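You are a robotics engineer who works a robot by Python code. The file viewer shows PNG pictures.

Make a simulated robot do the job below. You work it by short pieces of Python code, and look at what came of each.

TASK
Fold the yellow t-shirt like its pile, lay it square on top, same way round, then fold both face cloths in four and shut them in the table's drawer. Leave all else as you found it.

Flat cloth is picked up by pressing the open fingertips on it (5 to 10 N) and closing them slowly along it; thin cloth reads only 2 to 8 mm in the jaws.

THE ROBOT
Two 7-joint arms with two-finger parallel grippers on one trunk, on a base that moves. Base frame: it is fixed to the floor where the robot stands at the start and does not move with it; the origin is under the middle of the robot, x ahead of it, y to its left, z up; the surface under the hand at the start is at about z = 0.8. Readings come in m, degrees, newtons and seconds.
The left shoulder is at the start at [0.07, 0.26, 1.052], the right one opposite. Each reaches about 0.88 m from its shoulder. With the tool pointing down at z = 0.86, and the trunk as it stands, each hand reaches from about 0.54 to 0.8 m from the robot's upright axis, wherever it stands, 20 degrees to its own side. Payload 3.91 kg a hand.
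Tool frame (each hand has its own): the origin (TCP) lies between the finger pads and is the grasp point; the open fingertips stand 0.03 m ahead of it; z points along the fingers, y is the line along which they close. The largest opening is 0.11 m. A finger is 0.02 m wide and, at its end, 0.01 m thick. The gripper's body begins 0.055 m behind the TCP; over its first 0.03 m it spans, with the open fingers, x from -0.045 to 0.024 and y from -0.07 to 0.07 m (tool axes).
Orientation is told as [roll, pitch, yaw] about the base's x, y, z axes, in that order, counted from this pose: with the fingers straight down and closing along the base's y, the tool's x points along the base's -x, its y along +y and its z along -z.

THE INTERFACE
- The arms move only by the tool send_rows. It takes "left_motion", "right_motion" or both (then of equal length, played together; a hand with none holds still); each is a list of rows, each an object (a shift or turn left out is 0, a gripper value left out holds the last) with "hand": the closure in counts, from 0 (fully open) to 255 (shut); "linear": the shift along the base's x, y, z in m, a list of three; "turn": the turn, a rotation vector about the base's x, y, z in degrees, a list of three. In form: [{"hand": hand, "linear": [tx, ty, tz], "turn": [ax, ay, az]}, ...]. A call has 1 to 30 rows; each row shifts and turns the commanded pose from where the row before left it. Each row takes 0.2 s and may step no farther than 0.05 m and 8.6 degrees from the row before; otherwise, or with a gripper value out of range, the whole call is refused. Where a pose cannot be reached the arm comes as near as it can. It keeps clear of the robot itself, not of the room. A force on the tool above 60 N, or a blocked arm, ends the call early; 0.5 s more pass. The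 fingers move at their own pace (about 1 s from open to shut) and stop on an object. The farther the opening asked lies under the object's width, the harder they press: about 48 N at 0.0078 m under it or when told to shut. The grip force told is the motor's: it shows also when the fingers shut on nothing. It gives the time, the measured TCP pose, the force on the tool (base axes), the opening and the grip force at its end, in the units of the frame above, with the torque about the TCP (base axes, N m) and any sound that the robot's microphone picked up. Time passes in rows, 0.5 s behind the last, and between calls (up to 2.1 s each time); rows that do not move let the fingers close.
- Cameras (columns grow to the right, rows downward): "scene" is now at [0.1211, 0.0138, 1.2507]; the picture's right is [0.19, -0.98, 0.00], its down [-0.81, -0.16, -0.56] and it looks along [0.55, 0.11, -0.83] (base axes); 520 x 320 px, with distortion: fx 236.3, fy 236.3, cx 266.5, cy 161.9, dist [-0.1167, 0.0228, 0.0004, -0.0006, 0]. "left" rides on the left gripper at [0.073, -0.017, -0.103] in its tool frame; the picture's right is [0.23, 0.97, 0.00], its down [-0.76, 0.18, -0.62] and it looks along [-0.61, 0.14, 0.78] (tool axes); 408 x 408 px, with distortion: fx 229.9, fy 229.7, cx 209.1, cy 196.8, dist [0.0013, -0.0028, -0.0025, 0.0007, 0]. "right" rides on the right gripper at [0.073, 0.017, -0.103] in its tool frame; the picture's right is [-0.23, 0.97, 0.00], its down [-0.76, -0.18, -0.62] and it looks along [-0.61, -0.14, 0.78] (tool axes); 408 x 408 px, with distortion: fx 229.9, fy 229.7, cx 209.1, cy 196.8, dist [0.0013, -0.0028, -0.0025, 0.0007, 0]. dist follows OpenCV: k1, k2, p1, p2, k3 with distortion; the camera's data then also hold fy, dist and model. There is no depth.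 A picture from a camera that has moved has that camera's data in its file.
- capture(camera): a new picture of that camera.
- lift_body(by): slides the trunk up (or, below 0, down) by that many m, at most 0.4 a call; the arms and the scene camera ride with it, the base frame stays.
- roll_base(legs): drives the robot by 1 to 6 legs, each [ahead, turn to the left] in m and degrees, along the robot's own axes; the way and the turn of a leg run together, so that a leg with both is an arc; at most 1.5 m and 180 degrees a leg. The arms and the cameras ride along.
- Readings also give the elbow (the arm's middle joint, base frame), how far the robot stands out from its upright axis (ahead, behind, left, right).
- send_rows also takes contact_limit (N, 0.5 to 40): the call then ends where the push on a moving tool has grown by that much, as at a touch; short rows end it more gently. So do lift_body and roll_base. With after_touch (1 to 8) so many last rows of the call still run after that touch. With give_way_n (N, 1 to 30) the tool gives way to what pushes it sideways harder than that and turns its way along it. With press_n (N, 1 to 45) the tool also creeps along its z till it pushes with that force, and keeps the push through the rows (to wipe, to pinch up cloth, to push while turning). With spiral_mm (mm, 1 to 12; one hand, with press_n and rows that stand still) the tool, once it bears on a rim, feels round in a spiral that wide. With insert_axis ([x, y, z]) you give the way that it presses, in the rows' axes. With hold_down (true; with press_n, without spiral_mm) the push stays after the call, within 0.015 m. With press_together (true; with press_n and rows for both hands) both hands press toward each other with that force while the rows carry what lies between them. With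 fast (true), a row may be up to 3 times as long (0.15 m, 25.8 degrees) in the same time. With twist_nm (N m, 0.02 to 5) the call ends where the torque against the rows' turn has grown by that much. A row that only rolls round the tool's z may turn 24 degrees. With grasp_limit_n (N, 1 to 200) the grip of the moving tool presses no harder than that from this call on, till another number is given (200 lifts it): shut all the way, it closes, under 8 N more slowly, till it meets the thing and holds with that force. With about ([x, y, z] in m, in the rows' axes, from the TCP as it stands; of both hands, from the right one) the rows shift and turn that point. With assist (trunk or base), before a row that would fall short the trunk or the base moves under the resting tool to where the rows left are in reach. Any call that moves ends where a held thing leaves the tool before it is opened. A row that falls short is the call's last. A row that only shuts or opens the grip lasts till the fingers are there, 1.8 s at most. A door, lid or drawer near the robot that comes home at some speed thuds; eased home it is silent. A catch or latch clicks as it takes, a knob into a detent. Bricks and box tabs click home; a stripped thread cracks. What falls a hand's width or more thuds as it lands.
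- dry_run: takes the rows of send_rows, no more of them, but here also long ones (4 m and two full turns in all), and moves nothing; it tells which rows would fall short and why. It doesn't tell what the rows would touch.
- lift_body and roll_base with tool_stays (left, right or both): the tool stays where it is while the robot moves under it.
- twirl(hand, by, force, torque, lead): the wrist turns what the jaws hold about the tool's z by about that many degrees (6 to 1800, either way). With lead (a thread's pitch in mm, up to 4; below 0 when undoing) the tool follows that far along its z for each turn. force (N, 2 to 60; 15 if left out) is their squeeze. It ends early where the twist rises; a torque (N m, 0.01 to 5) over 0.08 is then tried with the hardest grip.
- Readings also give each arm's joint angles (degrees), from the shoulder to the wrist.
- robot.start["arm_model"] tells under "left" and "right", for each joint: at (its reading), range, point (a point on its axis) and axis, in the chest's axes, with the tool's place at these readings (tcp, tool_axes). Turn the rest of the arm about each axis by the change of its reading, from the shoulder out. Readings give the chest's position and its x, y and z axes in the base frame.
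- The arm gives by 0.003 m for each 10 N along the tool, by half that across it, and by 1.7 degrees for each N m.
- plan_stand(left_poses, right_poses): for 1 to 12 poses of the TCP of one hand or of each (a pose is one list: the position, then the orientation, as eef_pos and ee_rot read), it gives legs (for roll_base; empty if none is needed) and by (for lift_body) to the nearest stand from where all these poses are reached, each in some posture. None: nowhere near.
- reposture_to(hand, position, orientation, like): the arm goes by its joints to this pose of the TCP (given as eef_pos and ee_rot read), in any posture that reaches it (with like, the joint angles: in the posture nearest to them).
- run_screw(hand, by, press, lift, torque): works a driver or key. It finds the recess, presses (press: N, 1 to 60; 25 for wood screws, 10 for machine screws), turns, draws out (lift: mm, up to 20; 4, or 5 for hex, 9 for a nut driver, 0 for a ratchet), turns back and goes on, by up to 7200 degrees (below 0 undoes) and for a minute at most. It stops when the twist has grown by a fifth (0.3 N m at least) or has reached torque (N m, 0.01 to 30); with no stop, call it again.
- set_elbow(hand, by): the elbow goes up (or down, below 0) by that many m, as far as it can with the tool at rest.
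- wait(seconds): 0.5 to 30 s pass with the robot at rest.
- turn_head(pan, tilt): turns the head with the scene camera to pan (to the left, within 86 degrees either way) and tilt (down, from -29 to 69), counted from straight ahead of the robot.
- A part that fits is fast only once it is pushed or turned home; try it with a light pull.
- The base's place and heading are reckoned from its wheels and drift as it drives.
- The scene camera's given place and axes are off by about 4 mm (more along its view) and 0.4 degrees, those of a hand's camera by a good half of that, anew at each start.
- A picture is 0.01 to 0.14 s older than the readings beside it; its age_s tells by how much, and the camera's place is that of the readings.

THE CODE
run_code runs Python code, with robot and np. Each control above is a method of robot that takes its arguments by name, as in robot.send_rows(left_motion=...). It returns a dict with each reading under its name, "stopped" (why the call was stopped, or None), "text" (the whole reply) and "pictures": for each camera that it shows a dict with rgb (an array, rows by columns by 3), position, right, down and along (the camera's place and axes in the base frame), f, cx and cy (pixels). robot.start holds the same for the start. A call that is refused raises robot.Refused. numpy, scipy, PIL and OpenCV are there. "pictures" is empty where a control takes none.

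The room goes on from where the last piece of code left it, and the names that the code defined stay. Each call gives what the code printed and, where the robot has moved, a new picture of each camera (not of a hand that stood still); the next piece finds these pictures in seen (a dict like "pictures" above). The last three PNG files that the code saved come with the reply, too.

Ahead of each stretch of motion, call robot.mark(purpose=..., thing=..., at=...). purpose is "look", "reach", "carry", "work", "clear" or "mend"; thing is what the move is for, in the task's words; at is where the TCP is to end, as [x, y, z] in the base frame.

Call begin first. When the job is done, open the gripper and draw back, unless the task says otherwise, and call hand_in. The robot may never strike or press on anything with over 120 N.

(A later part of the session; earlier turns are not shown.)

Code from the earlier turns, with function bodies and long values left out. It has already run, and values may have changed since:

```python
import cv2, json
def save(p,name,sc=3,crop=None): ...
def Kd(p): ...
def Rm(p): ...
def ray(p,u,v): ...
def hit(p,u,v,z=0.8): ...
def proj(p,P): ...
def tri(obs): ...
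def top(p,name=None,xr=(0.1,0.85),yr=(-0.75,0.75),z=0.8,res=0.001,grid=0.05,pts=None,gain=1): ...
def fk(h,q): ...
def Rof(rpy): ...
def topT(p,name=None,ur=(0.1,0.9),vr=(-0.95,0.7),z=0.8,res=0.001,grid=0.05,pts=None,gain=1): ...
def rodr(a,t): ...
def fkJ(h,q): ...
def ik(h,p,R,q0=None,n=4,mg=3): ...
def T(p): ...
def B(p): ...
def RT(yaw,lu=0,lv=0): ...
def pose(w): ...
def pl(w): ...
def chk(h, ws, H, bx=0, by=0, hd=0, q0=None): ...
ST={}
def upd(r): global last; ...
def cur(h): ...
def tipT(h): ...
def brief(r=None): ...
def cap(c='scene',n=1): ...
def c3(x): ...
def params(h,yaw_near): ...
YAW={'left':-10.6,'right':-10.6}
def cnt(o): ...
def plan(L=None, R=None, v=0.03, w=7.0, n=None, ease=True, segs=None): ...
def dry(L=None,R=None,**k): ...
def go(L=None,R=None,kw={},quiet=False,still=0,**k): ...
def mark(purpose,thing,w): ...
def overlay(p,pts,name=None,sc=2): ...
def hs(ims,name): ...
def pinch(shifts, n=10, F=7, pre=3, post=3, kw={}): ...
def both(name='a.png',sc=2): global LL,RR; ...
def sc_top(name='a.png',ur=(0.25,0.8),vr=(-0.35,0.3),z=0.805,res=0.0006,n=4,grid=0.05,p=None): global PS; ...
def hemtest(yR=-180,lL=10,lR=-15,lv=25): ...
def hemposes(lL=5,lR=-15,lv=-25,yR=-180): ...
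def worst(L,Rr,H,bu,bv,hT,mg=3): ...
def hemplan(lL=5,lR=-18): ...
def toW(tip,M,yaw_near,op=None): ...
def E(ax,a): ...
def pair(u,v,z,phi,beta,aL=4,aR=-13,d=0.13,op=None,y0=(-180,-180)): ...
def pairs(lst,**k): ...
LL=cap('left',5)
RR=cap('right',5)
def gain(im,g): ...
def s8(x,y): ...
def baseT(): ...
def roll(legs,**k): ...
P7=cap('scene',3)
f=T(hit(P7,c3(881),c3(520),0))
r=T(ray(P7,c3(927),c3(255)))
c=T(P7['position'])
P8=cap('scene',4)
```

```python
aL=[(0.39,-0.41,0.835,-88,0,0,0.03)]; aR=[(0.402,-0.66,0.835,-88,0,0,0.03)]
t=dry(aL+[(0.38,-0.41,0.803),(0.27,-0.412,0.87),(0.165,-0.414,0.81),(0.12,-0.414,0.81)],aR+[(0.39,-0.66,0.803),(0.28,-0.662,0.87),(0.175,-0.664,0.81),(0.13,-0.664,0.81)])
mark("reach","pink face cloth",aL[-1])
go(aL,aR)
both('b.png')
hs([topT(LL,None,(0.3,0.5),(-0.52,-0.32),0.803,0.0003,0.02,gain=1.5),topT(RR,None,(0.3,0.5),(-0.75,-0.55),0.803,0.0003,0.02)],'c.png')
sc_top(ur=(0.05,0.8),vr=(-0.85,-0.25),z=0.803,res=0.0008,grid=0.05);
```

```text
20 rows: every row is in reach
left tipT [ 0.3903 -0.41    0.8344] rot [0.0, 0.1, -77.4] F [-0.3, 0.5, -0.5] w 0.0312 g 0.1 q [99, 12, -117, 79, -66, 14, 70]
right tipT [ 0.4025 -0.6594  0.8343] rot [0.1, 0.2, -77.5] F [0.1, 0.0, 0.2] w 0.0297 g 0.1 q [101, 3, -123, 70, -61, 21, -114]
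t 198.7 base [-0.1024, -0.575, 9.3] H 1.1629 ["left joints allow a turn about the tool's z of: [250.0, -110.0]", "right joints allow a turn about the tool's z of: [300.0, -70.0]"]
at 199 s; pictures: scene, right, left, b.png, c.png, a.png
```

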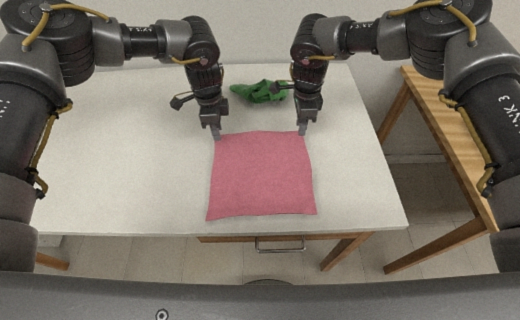

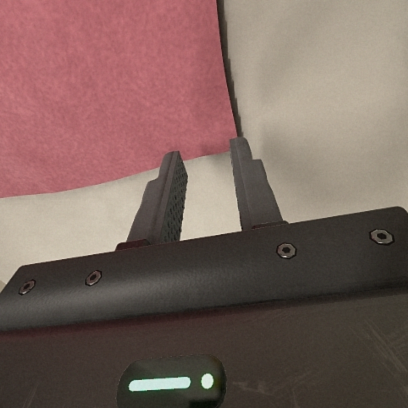

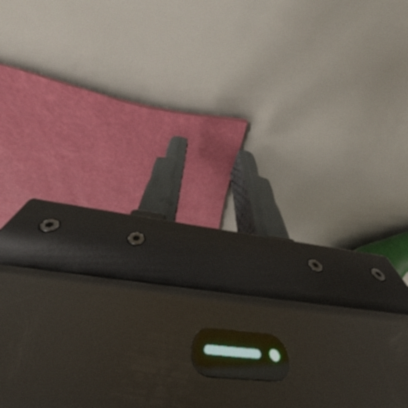

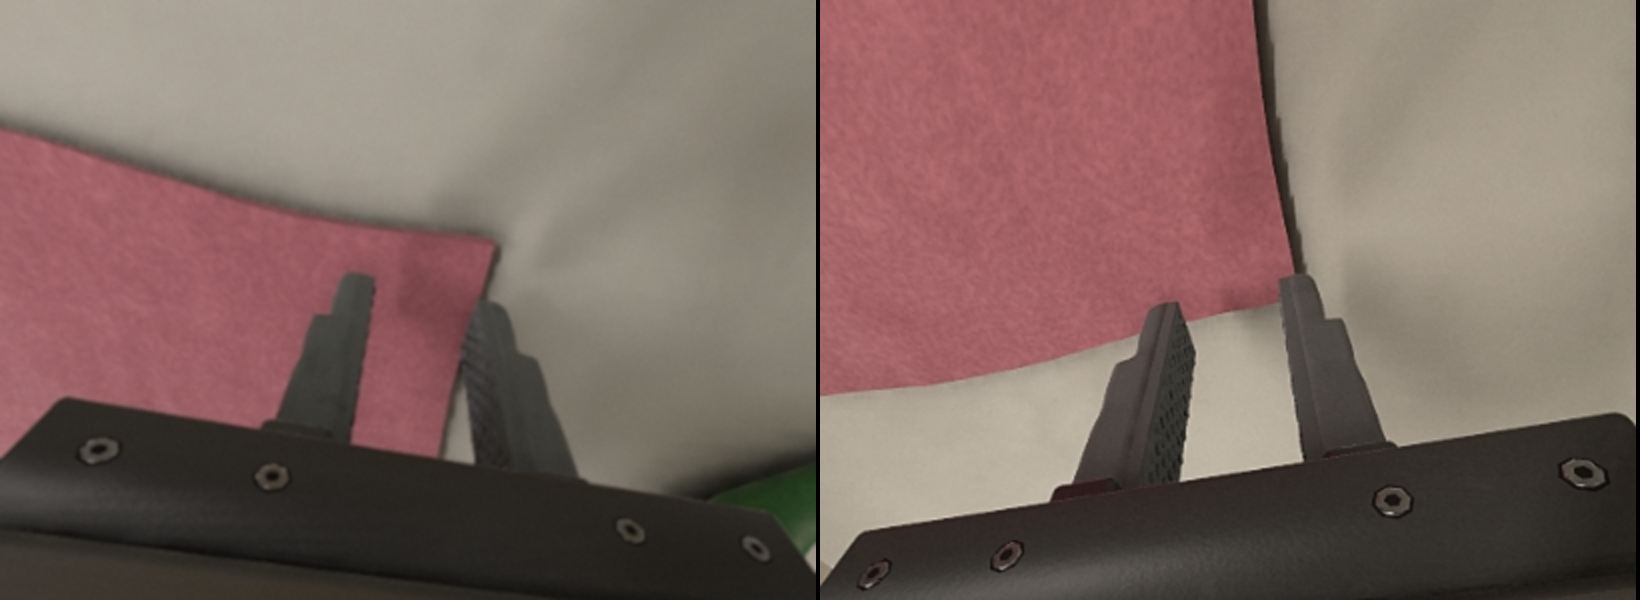

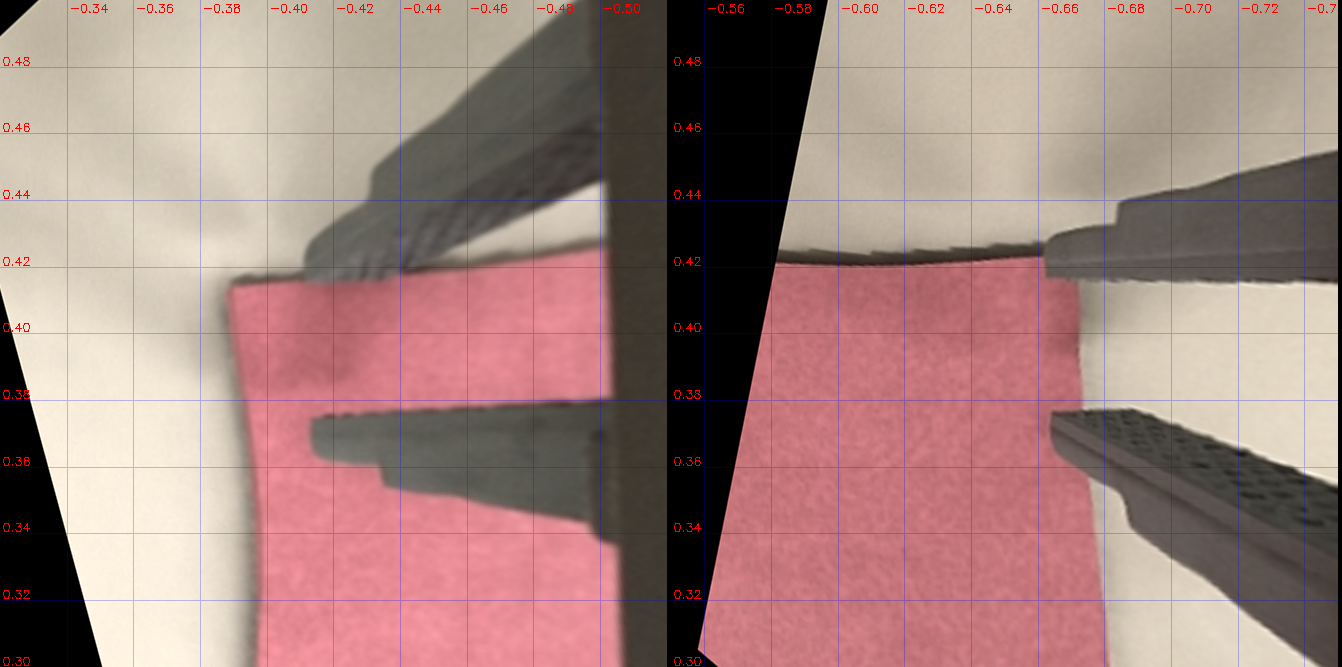

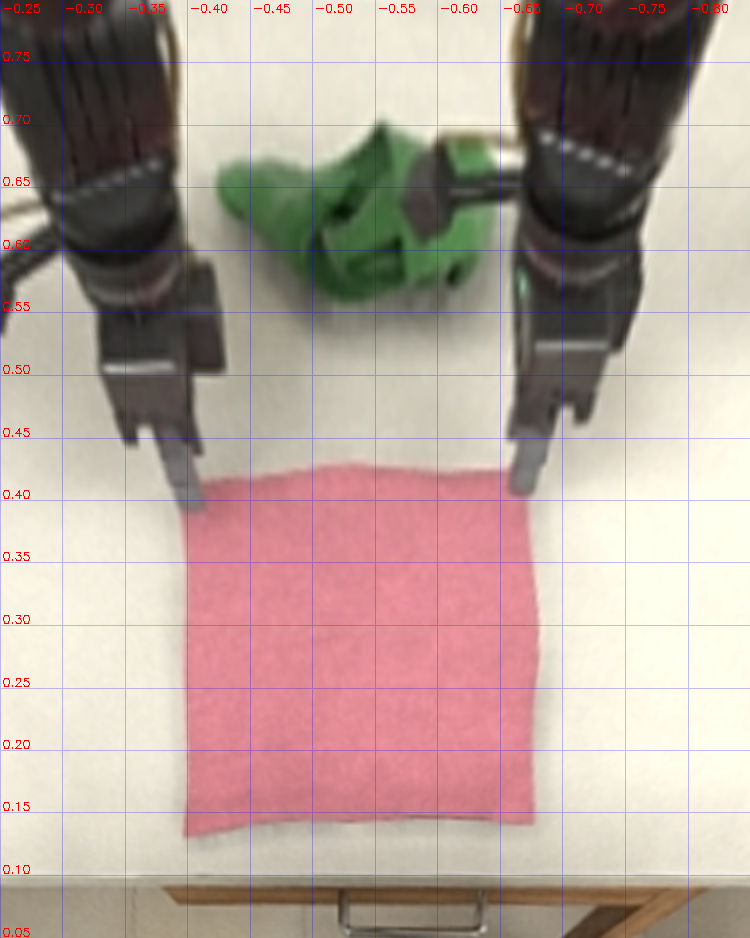

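```python
mark("work","pink face cloth",(0.377,-0.405,0.803,-88))
go([(0.389,-0.405,0.8045)],[(0.398,-0.657,0.8045)],n=5,quiet=True)
pinch({'left':(-0.012,0),'right':(-0.012,0)},n=8,pre=4)
both('b.png'); sc_top(ur=(0.05,0.55),vr=(-0.8,-0.3),z=0.803,res=0.0006,grid=0.025);
```

```text
left tipT [ 0.3773 -0.4054  0.8041] rot [0.2, -0.2, -77.4] F [2.0, 0.4, 7.9] w 0.0037 g 40.4 q [96, 14, -117, 81, -64, 9, 71]
right tipT [ 0.3861 -0.6568  0.8037] rot [0.0, 0.3, -77.6] F [1.0, 0.8, 6.9] w 0.0026 g 47.8 q [98, 3, -123, 73, -59, 17, -112]
t 203.8 base [-0.1023, -0.575, 9.3] H 1.163 ["left joints allow a turn about the tool's z of: [250.0, -110.0]", "right joints allow a turn about the tool's z of: [290.0, -70.0]"]
at 204 s; pictures: scene, right, left, b.png, a.png
```

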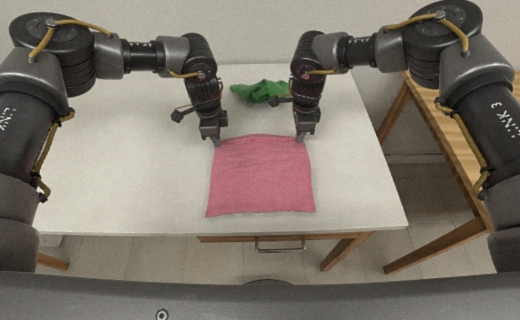

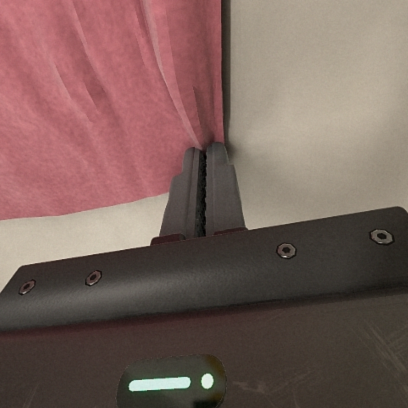

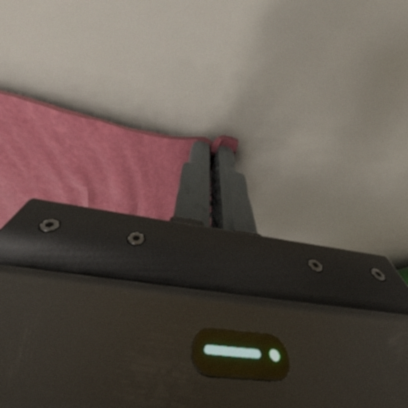

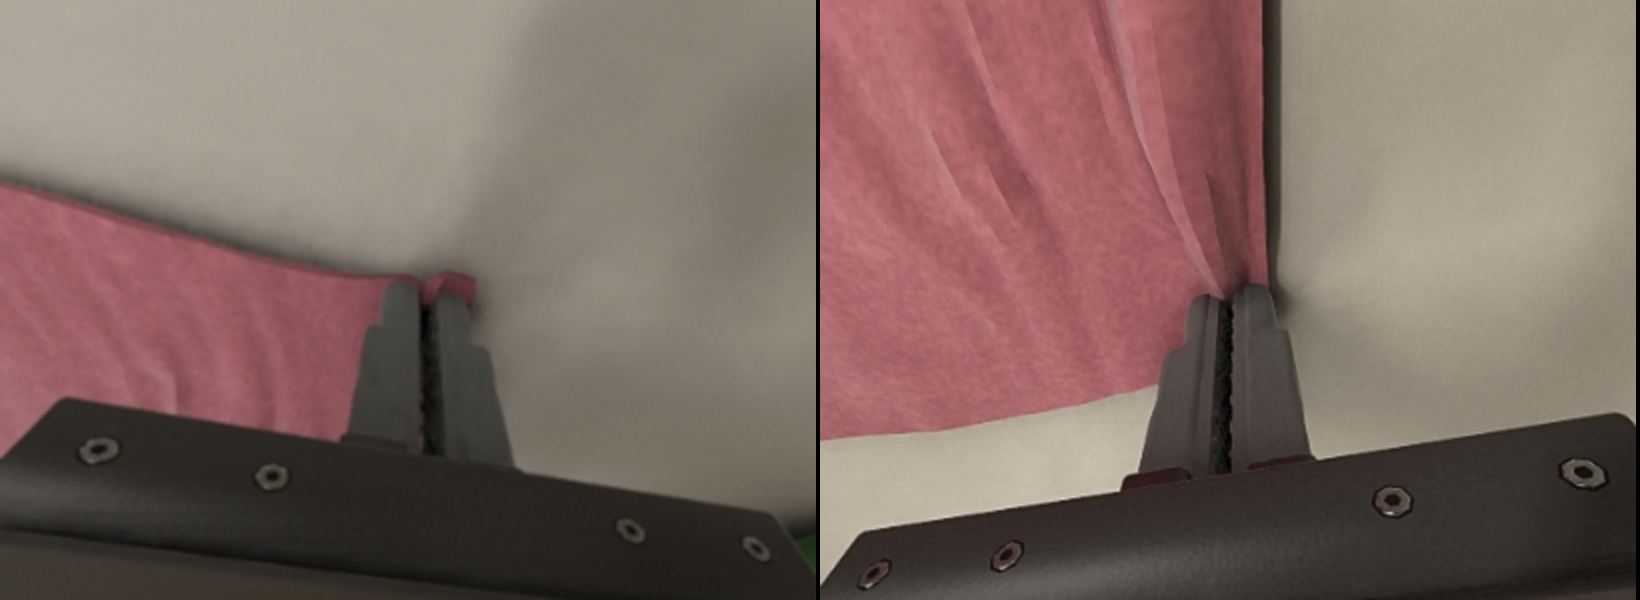

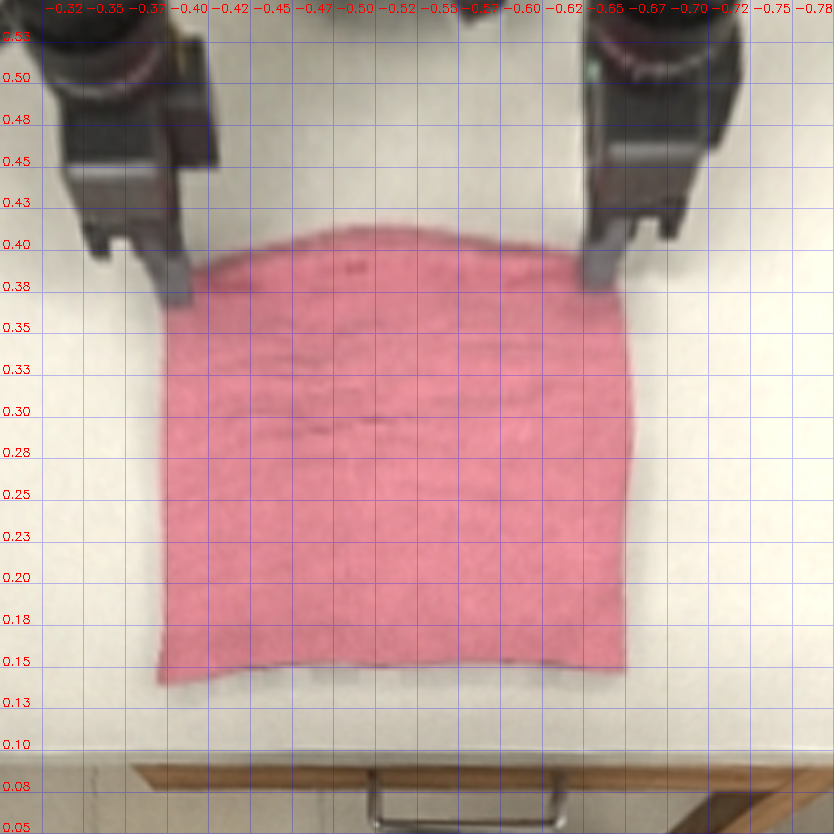

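```python
fL=[(0.352,-0.405,0.84),(0.27,-0.407,0.868),(0.178,-0.409,0.813)]
fR=[(0.361,-0.658,0.84),(0.279,-0.660,0.868),(0.187,-0.662,0.813)]
mark("work","pink face cloth",fL[-1]+(-88,))
go(fL,fR,v=0.017)
both('b.png'); sc_top(ur=(0.05,0.45),vr=(-0.8,-0.3),z=0.805,res=0.0006,grid=0.025)
hs([topT(LL,None,(0.1,0.3),(-0.52,-0.32),0.804,0.0003,0.02,gain=1.5),topT(RR,None,(0.1,0.3),(-0.75,-0.55),0.804,0.0003,0.02)],'c.png')
```

```text
left tipT [ 0.1771 -0.4092  0.8108] rot [0.2, -0.3, -77.5] F [1.3, -1.1, 3.2] w 0.0037 g 41.0 q [96, 19, -113, 129, -69, -8, 111]
right tipT [ 0.1864 -0.662   0.811 ] rot [0.0, 0.4, -77.6] F [0.9, 1.7, 4.5] w 0.0026 g 48.0 q [99, 12, -116, 123, -63, -5, -75]
t 207.6 base [-0.1023, -0.575, 9.3] H 1.1624 ["left joints allow a turn about the tool's z of: [280.0, -60.0]", "right joints allow a turn about the tool's z of: [250.0, -90.0]"]
at 208 s; pictures: scene, right, left, b.png, a.png, c.png
```

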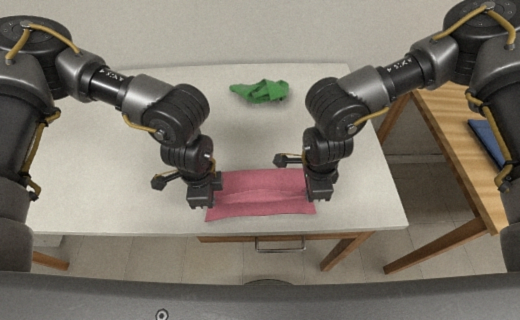

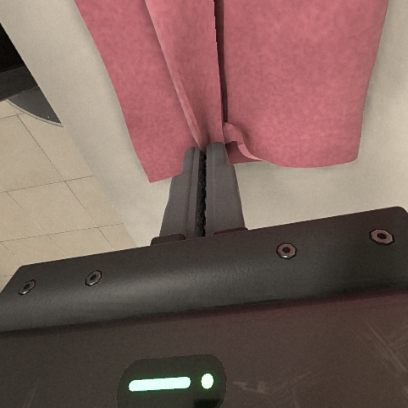

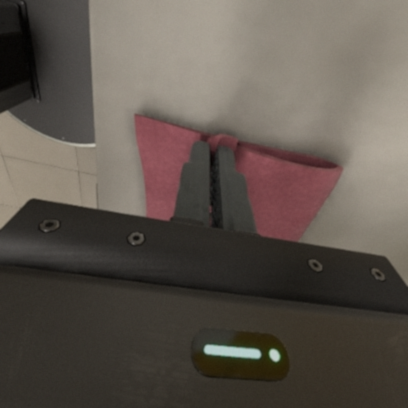

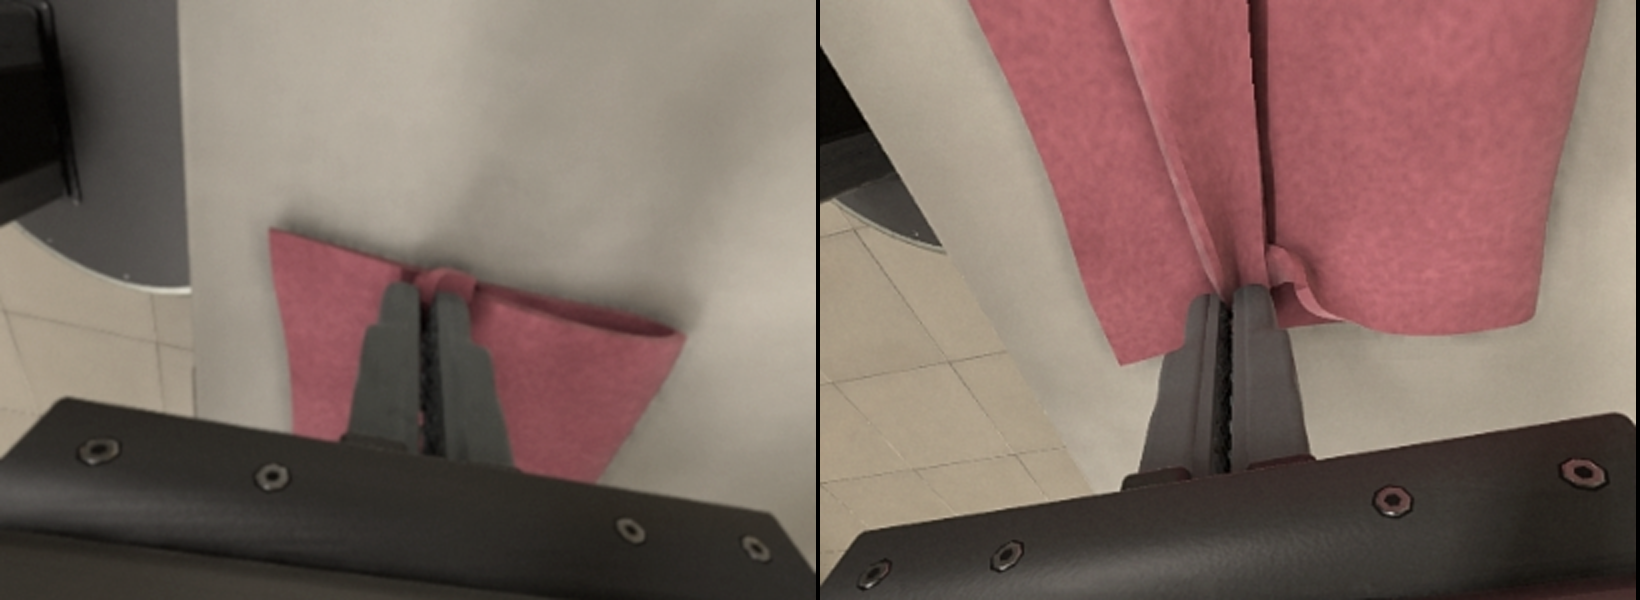

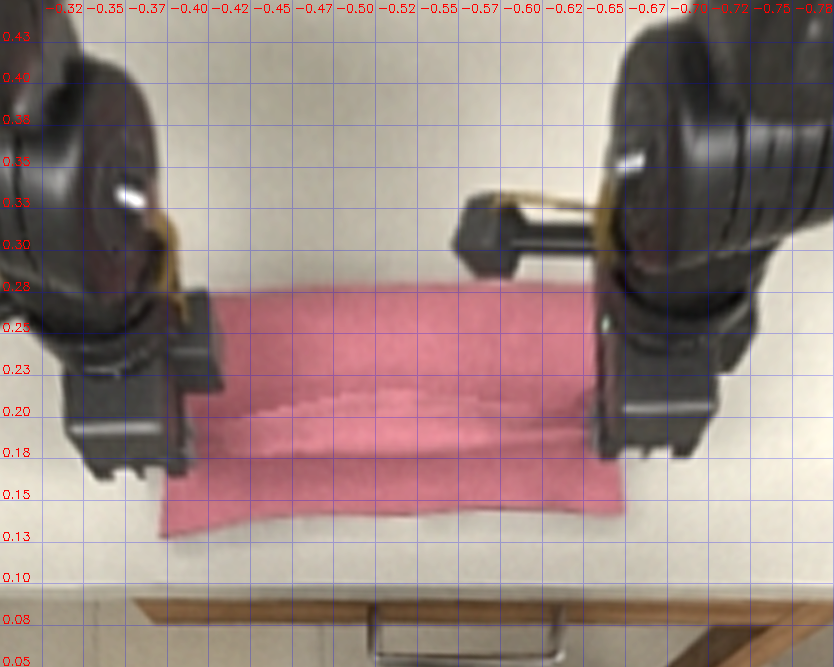

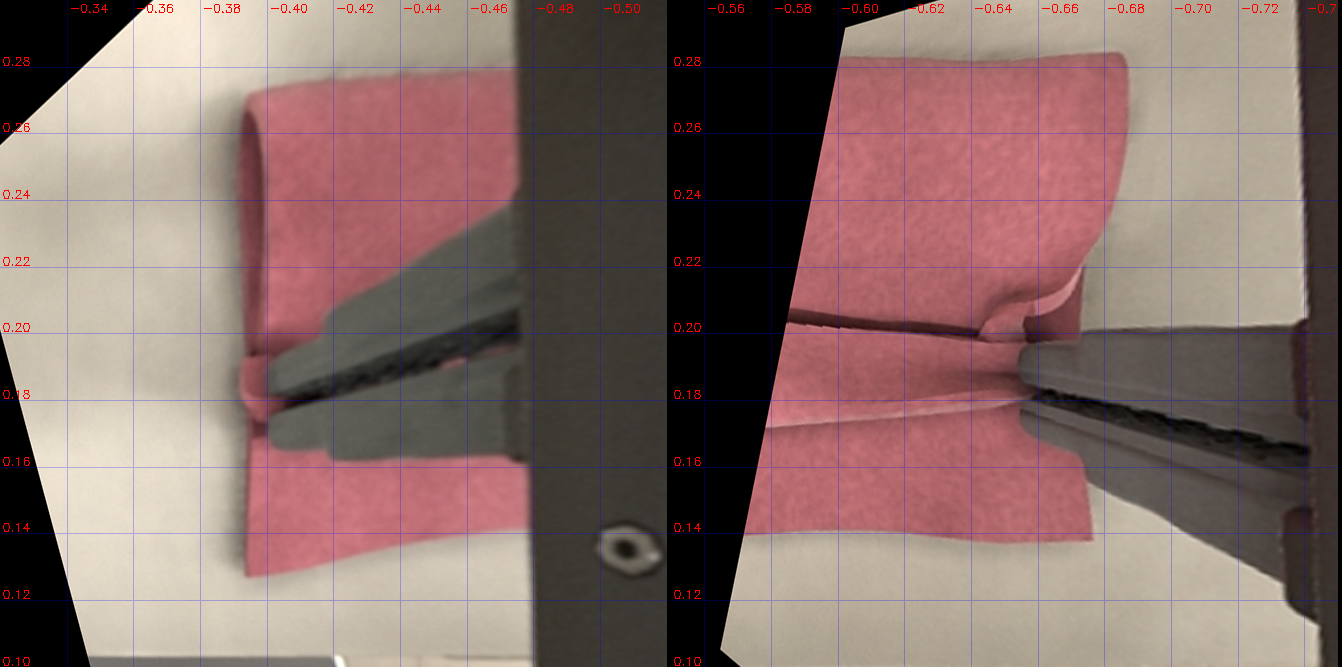

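```python
fL=[(0.170,-0.409,0.816,-88,0,0,0.0),(0.168,-0.409,0.818,-88,0,0,0.018),(0.175,-0.42,0.835,-88,0,0,0.04),(0.188,-0.44,0.822,-88,0,0,0.055),(0.186,-0.44,0.812),(0.125,-0.44,0.811),(0.12,-0.44,0.86)]
fR=[(0.180,-0.662,0.816,-88,0,0,0.0),(0.178,-0.662,0.818,-88,0,0,0.018),(0.184,-0.652,0.835,-88,0,0,0.04),(0.196,-0.632,0.822,-88,0,0,0.055),(0.194,-0.632,0.812),(0.133,-0.632,0.811),(0.128,-0.632,0.86)]
t=dry(fL,fR,segs=[2,3,2,2,1.5,6,3])
mark("work","pink face cloth",fL[-2]+(-88,))
if 'every' in t: go(fL,fR,segs=[2,3,2,2,1.5,6,3])
both('b.png'); sc_top(ur=(0.05,0.45),vr=(-0.8,-0.3),z=0.805,res=0.0006,grid=0.025)
hs([topT(LL,None,(0.08,0.32),(-0.58,-0.34),0.806,0.0004,0.02,gain=1.5),topT(RR,None,(0.08,0.32),(-0.75,-0.5),0.806,0.0004,0.02)],'c.png')
```

```text
22 rows: every row is in reach
left tipT [ 0.1198 -0.4389  0.8587] rot [0.0, 0.3, -77.5] F [-0.1, 0.2, -0.7] w 0.0548 g 0.1 q [105, 9, -111, 140, -66, -4, 131]
right tipT [ 0.1276 -0.6322  0.8588] rot [0.0, -0.2, -77.3] F [0.1, 0.1, 0.1] w 0.0546 g 0.0 q [105, 4, -110, 134, -66, -1, -57]
t 212.7 base [-0.1024, -0.575, 9.3] H 1.162 ["left joints allow a turn about the tool's z of: [300.0, -40.0]", "right joints allow a turn about the tool's z of: [230.0, -110.0]"]
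at 213 s; pictures: scene, right, left, b.png, a.png, c.png
```

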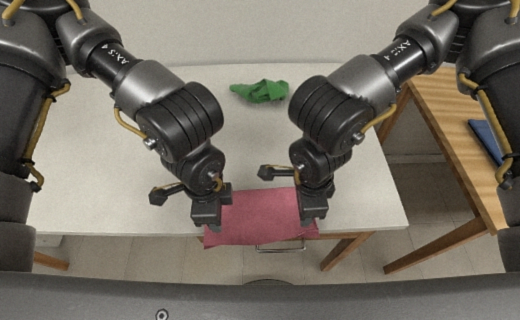

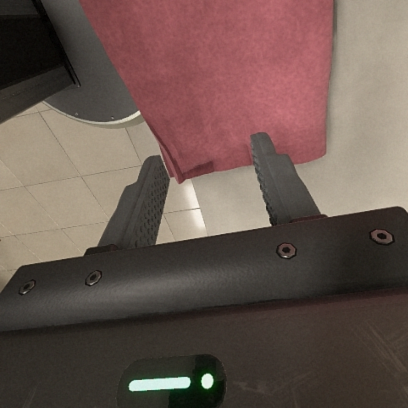

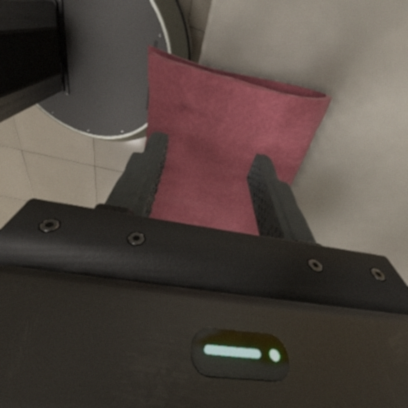

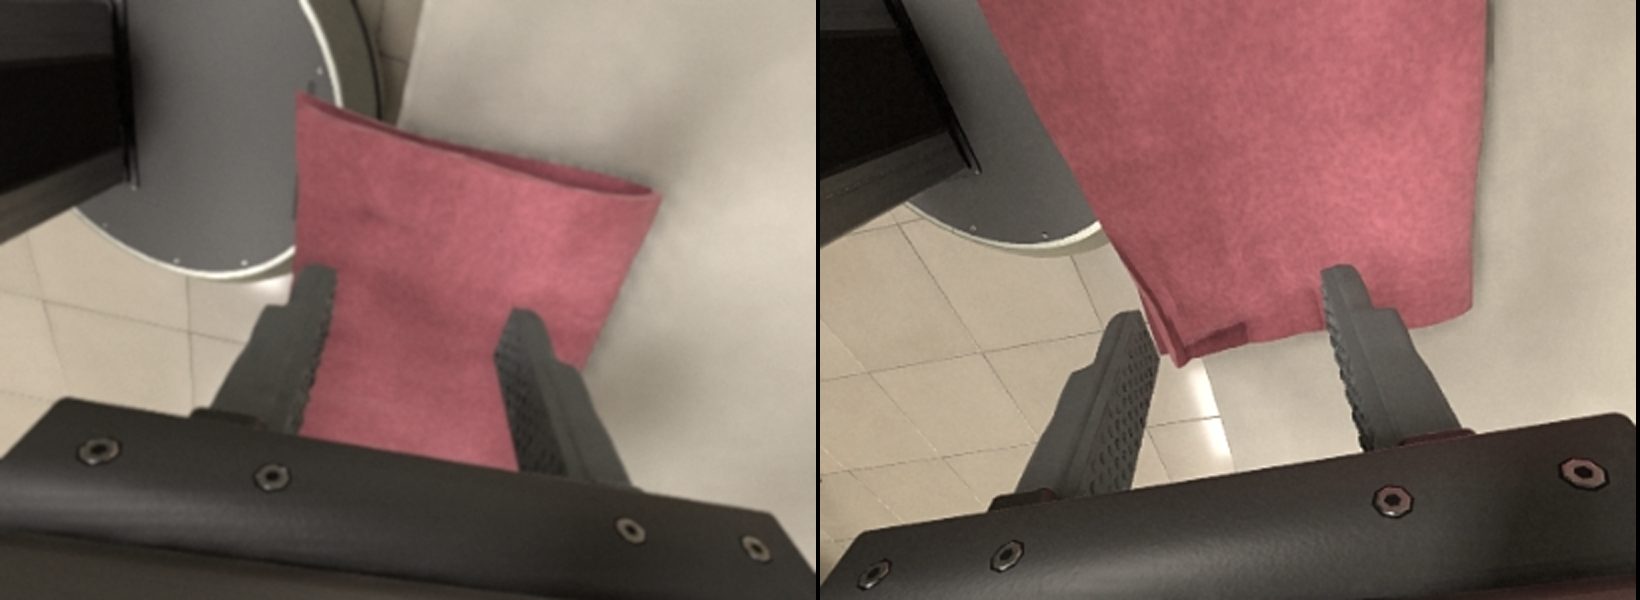

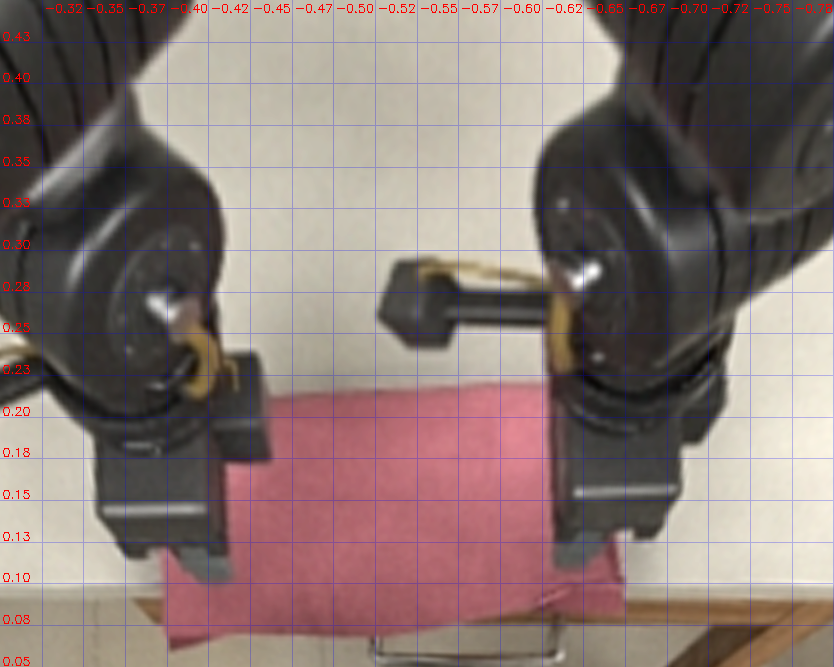

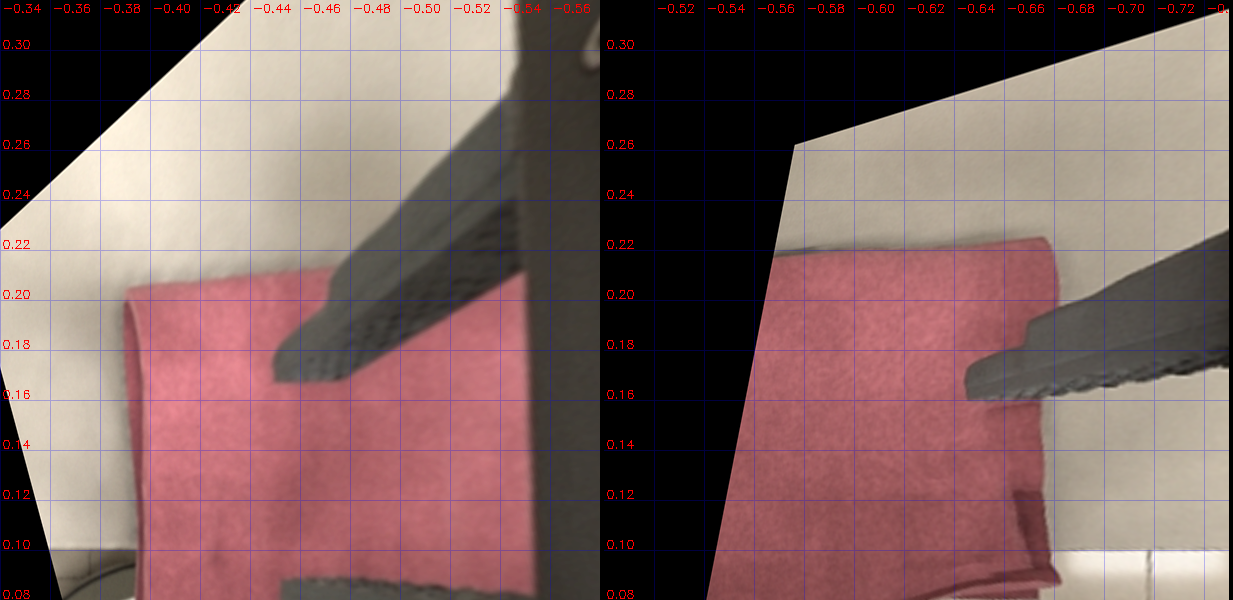

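```python
mark("reach","green face cloth",(0.52,-0.40,0.95,-90))
go([(0.36,-0.40,0.95,-90,-15,0,0.05)],[(0.36,-0.66,0.95,-90,-15,0,0.05)],v=0.035,quiet=True)
PK=cap('scene',4); sc_top('c.png',ur=(0.02,0.3),vr=(-0.75,-0.32),z=0.808,res=0.0005,grid=0.025,p=PK)
roll([[0.16,0]])
LL=cap('left',4);RR=cap('right',4);PS=cap('scene',6)
hs([cv2.resize(gain(LL['rgb'][:260],1.6),None,fx=2,fy=2,interpolation=cv2.INTER_CUBIC),cv2.resize(gain(RR['rgb'][:260],1.3),None,fx=2,fy=2,interpolation=cv2.INTER_CUBIC)],'b.png')
save(gain(PS['rgb'],1.4),'a.png',10,(200,85,330,160))
```

```text
left tipT [ 0.5225 -0.4027  0.9506] rot [14.9, -0.1, -79.1] F [-0.2, 0.4, -0.5] w 0.0517 g 0.0 q [114, 21, -113, 106, -69, 3, 86]
right tipT [ 0.5228 -0.6628  0.9507] rot [15.2, -0.2, -79.0] F [-0.1, 0.0, 0.4] w 0.0517 g 0.1 q [114, 12, -113, 101, -66, 5, -93]
t 217.4 base [0.058, -0.5485, 9.4] H 1.1615 []
baseT [-0.044 -0.55  -1.2  ]
at 217 s; pictures: scene, right, left, c.png, b.png, a.png
```

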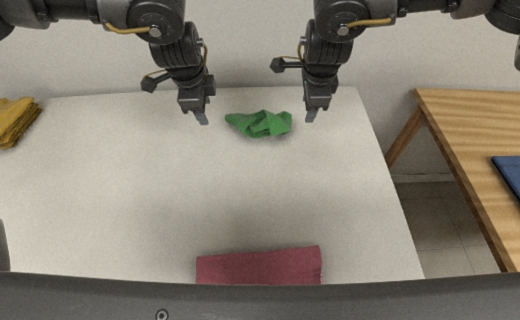

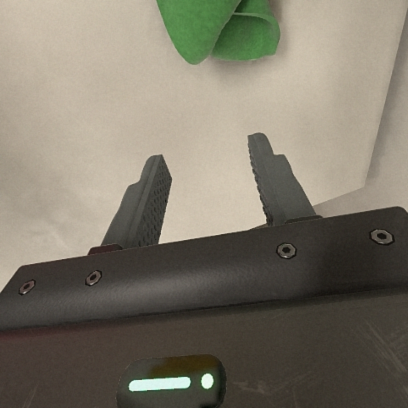

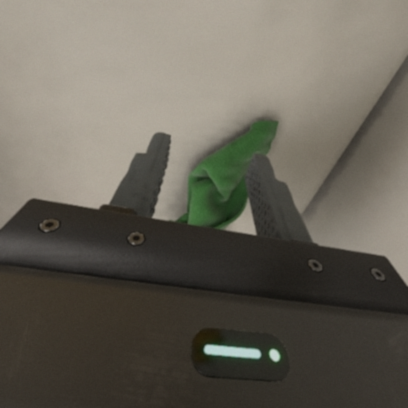

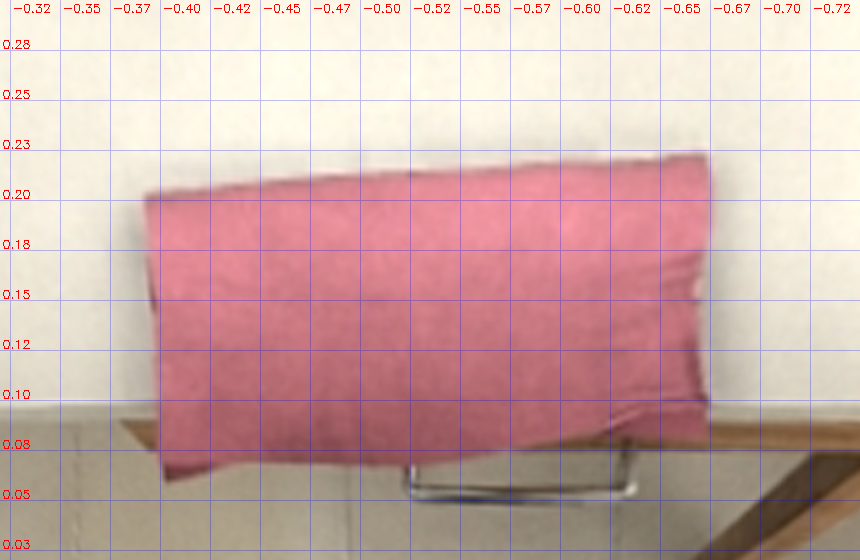

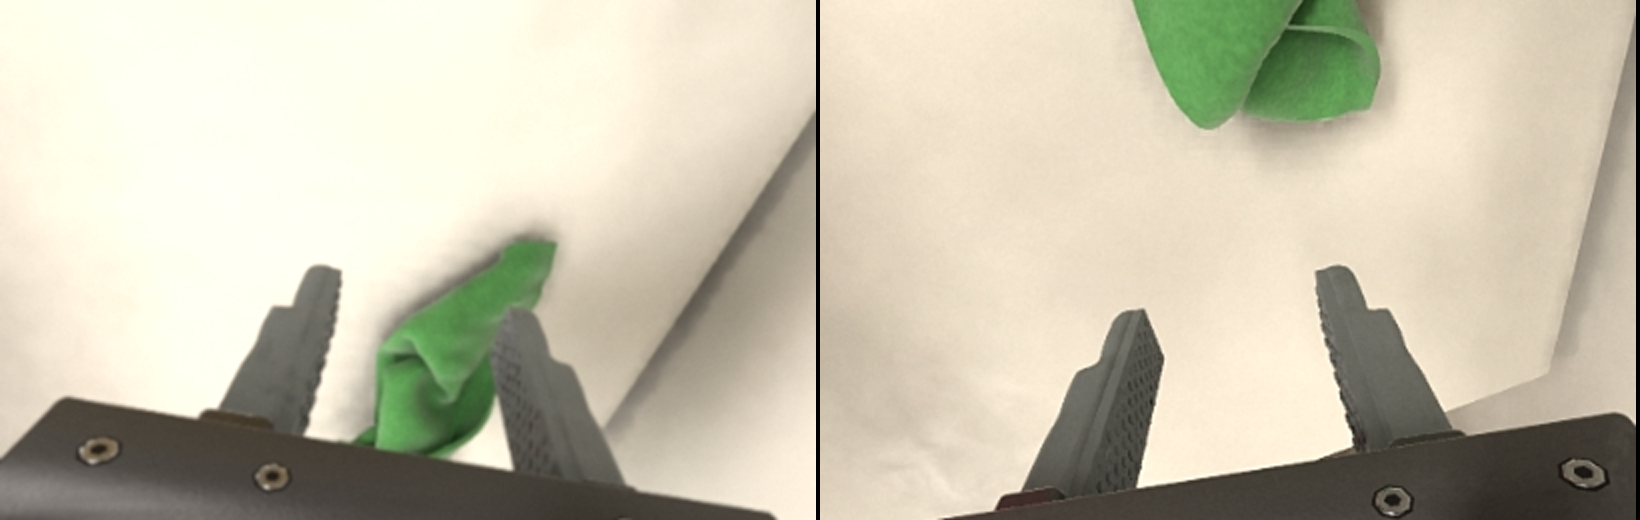

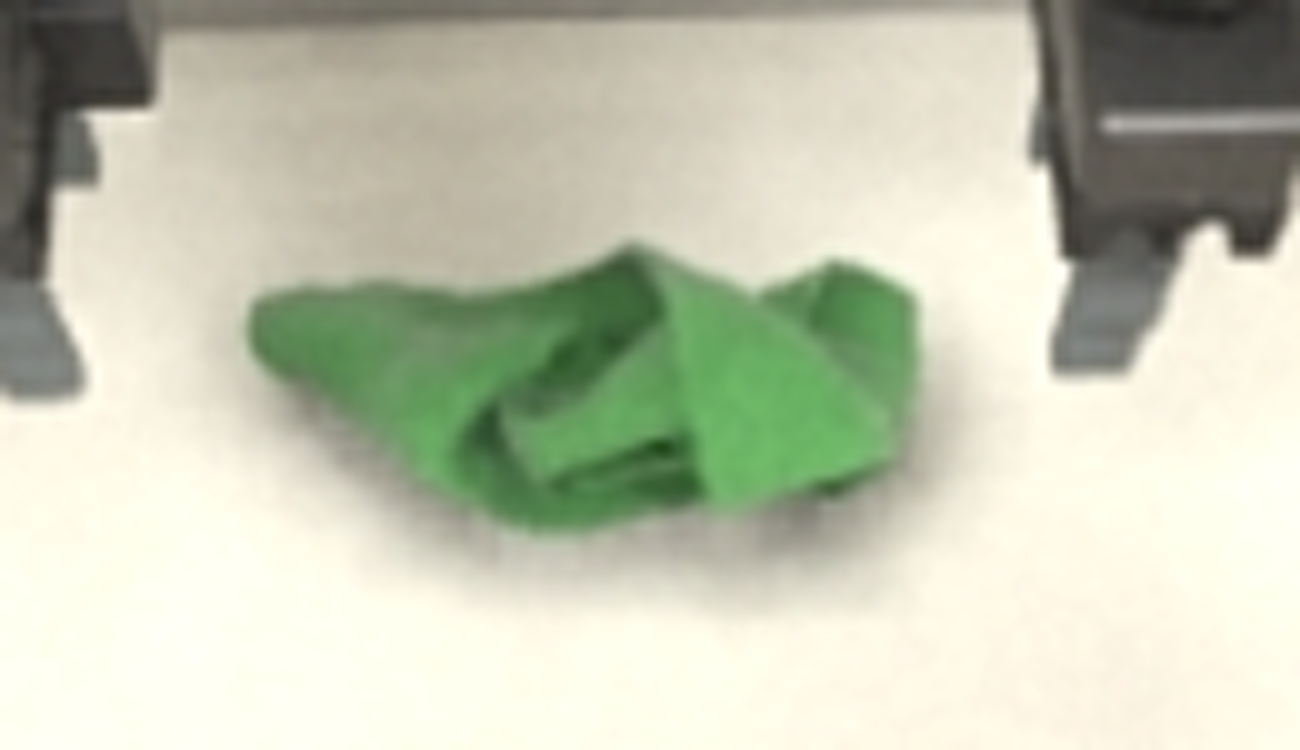

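```python
aL=[(0.615,-0.425,0.875,-90,-10,8,0.05)]; aR=[(0.56,-0.60,0.93,-90,-8,-18,0.05)]
t=dry(aL,aR)
if 'every' in t: go(aL,aR)
LL=cap('left',4);RR=cap('right',4);PS2=PS;PS=cap('scene',6)
save(gain(LL['rgb'][:260],1.5),'a.png',3); save(gain(RR['rgb'][:260],1.3),'b.png',3)
```

```text
7 rows: every row is in reach
left tipT [ 0.6157 -0.4247  0.8747] rot [10.2, -8.1, -80.2] F [-0.1, 0.4, -0.4] w 0.0517 g 0.1 q [101, 16, -115, 76, -59, 10, 64]
right tipT [ 0.5609 -0.5999  0.9289] rot [8.0, 17.9, -78.2] F [-0.2, 0.1, 0.3] w 0.0517 g 0.1 q [105, 13, -109, 85, -55, 14, -104]
t 219.3 base [0.0579, -0.5485, 9.4] H 1.1614 ["left joints allow a turn about the tool's z of: [250.0, -120.0]", "right joints allow a turn about the tool's z of: [290.0, -80.0]"]
at 219 s; pictures: scene, right, left, a.png, b.png
```

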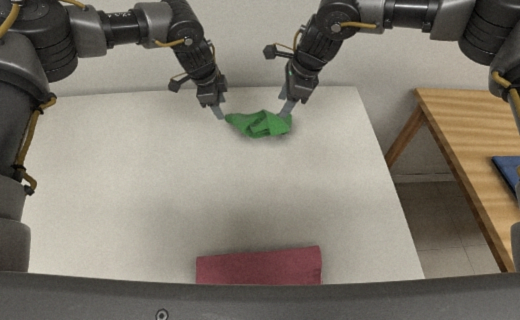

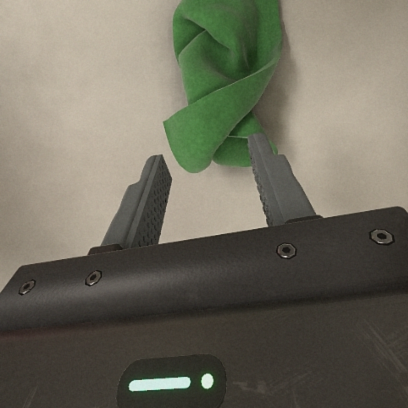

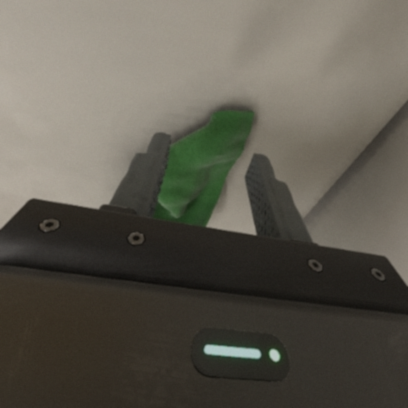

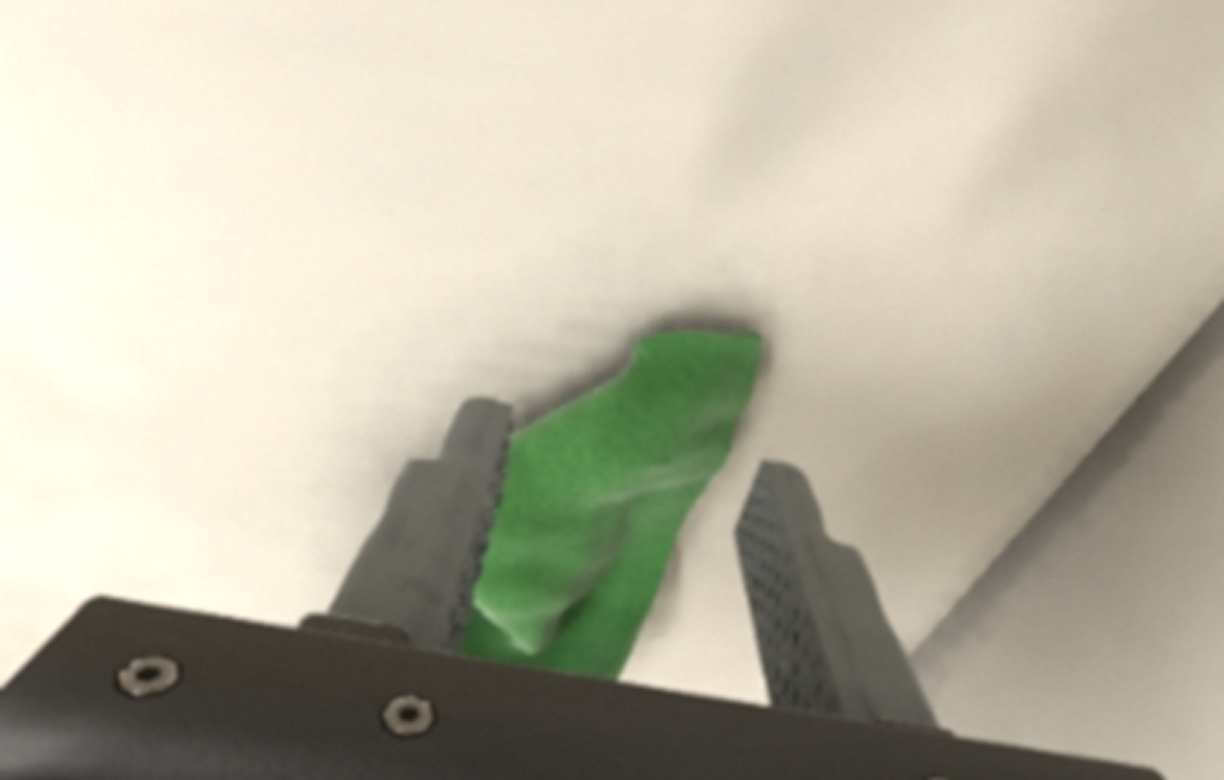

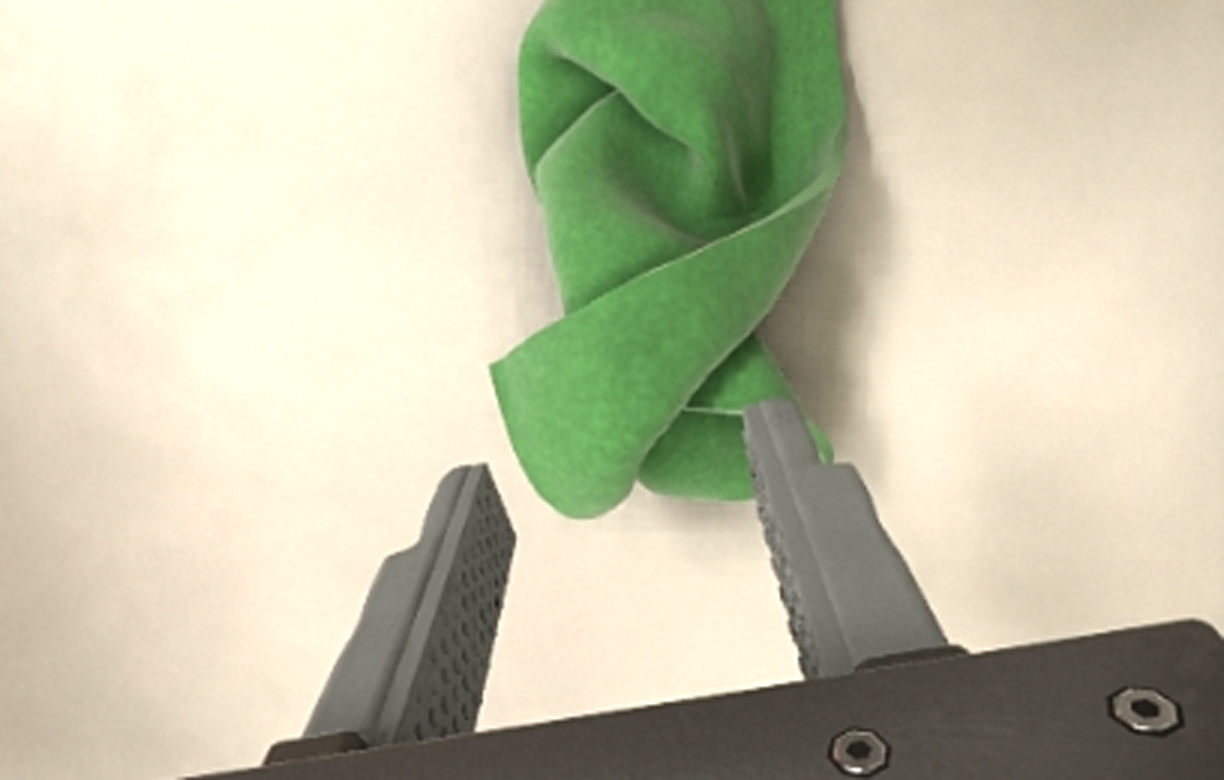

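```python
def z10(x,y): return (PS2,200+x/10-.45,85+y/10-.45)
PSc=dict(PS2); PSc['position']=np.array(PS2['position'])+B([-0.004,0.005,0])
def z10(x,y): return (PSc,200+x/10-.45,85+y/10-.45)
pts={}
for nm,o in [('C2',[z10(718,512),(RR,c3(490),c3(367))]),('peak',[z10(635,243),(RR,c3(835),c3(175))]),('fold right',[z10(895,445),(RR,c3(580),c3(519))]),
             ('C1',[z10(255,305),(LL,c3(762),c3(335))]),('C1b',[z10(255,350),(LL,c3(645),c3(335))])]:
    X,res=tri(o); pts[nm]=T(X); print(nm,np.round(T(X),3),res)
print(np.linalg.norm(pts['C2']-pts['peak']),np.linalg.norm(pts['C1']-pts['peak']))
for u,v in [(762,335),(645,335),(625,380),(725,465)]: print(np.round(T(hit(LL,c3(u),c3(v),0.808)),3))
hs([topT(LL,None,(0.5,0.72),(-0.6,-0.36),0.81,0.0003,0.02,gain=1.6),topT(RR,None,(0.5,0.72),(-0.7,-0.46),0.835,0.0003,0.02,gain=1.3)],'c.png')
```

```text
C2 [ 0.527 -0.571  0.847] [array([-0.5, -0. ]), array([0.4, 1.7])]
peak [ 0.642 -0.547  0.848] [array([-1.3, -0.3]), array([-0.5,  5.6])]
fold right [ 0.543 -0.624  0.856] [array([-0.4,  0.1]), array([0.4, 1.1])]
C1 [ 0.669 -0.422  0.798] [array([ 0.2, -0.3]), array([-0.7, -1.1])]
C1b [ 0.632 -0.425  0.81 ] [array([-0.4,  0.5]), array([1.2, 2.1])]
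0.11708276788764943 0.13683377512175549
[ 0.665 -0.418  0.808]
[ 0.631 -0.424  0.808]
[ 0.629 -0.439  0.808]
[ 0.671 -0.466  0.808]
at 219 s; pictures: c.png
```

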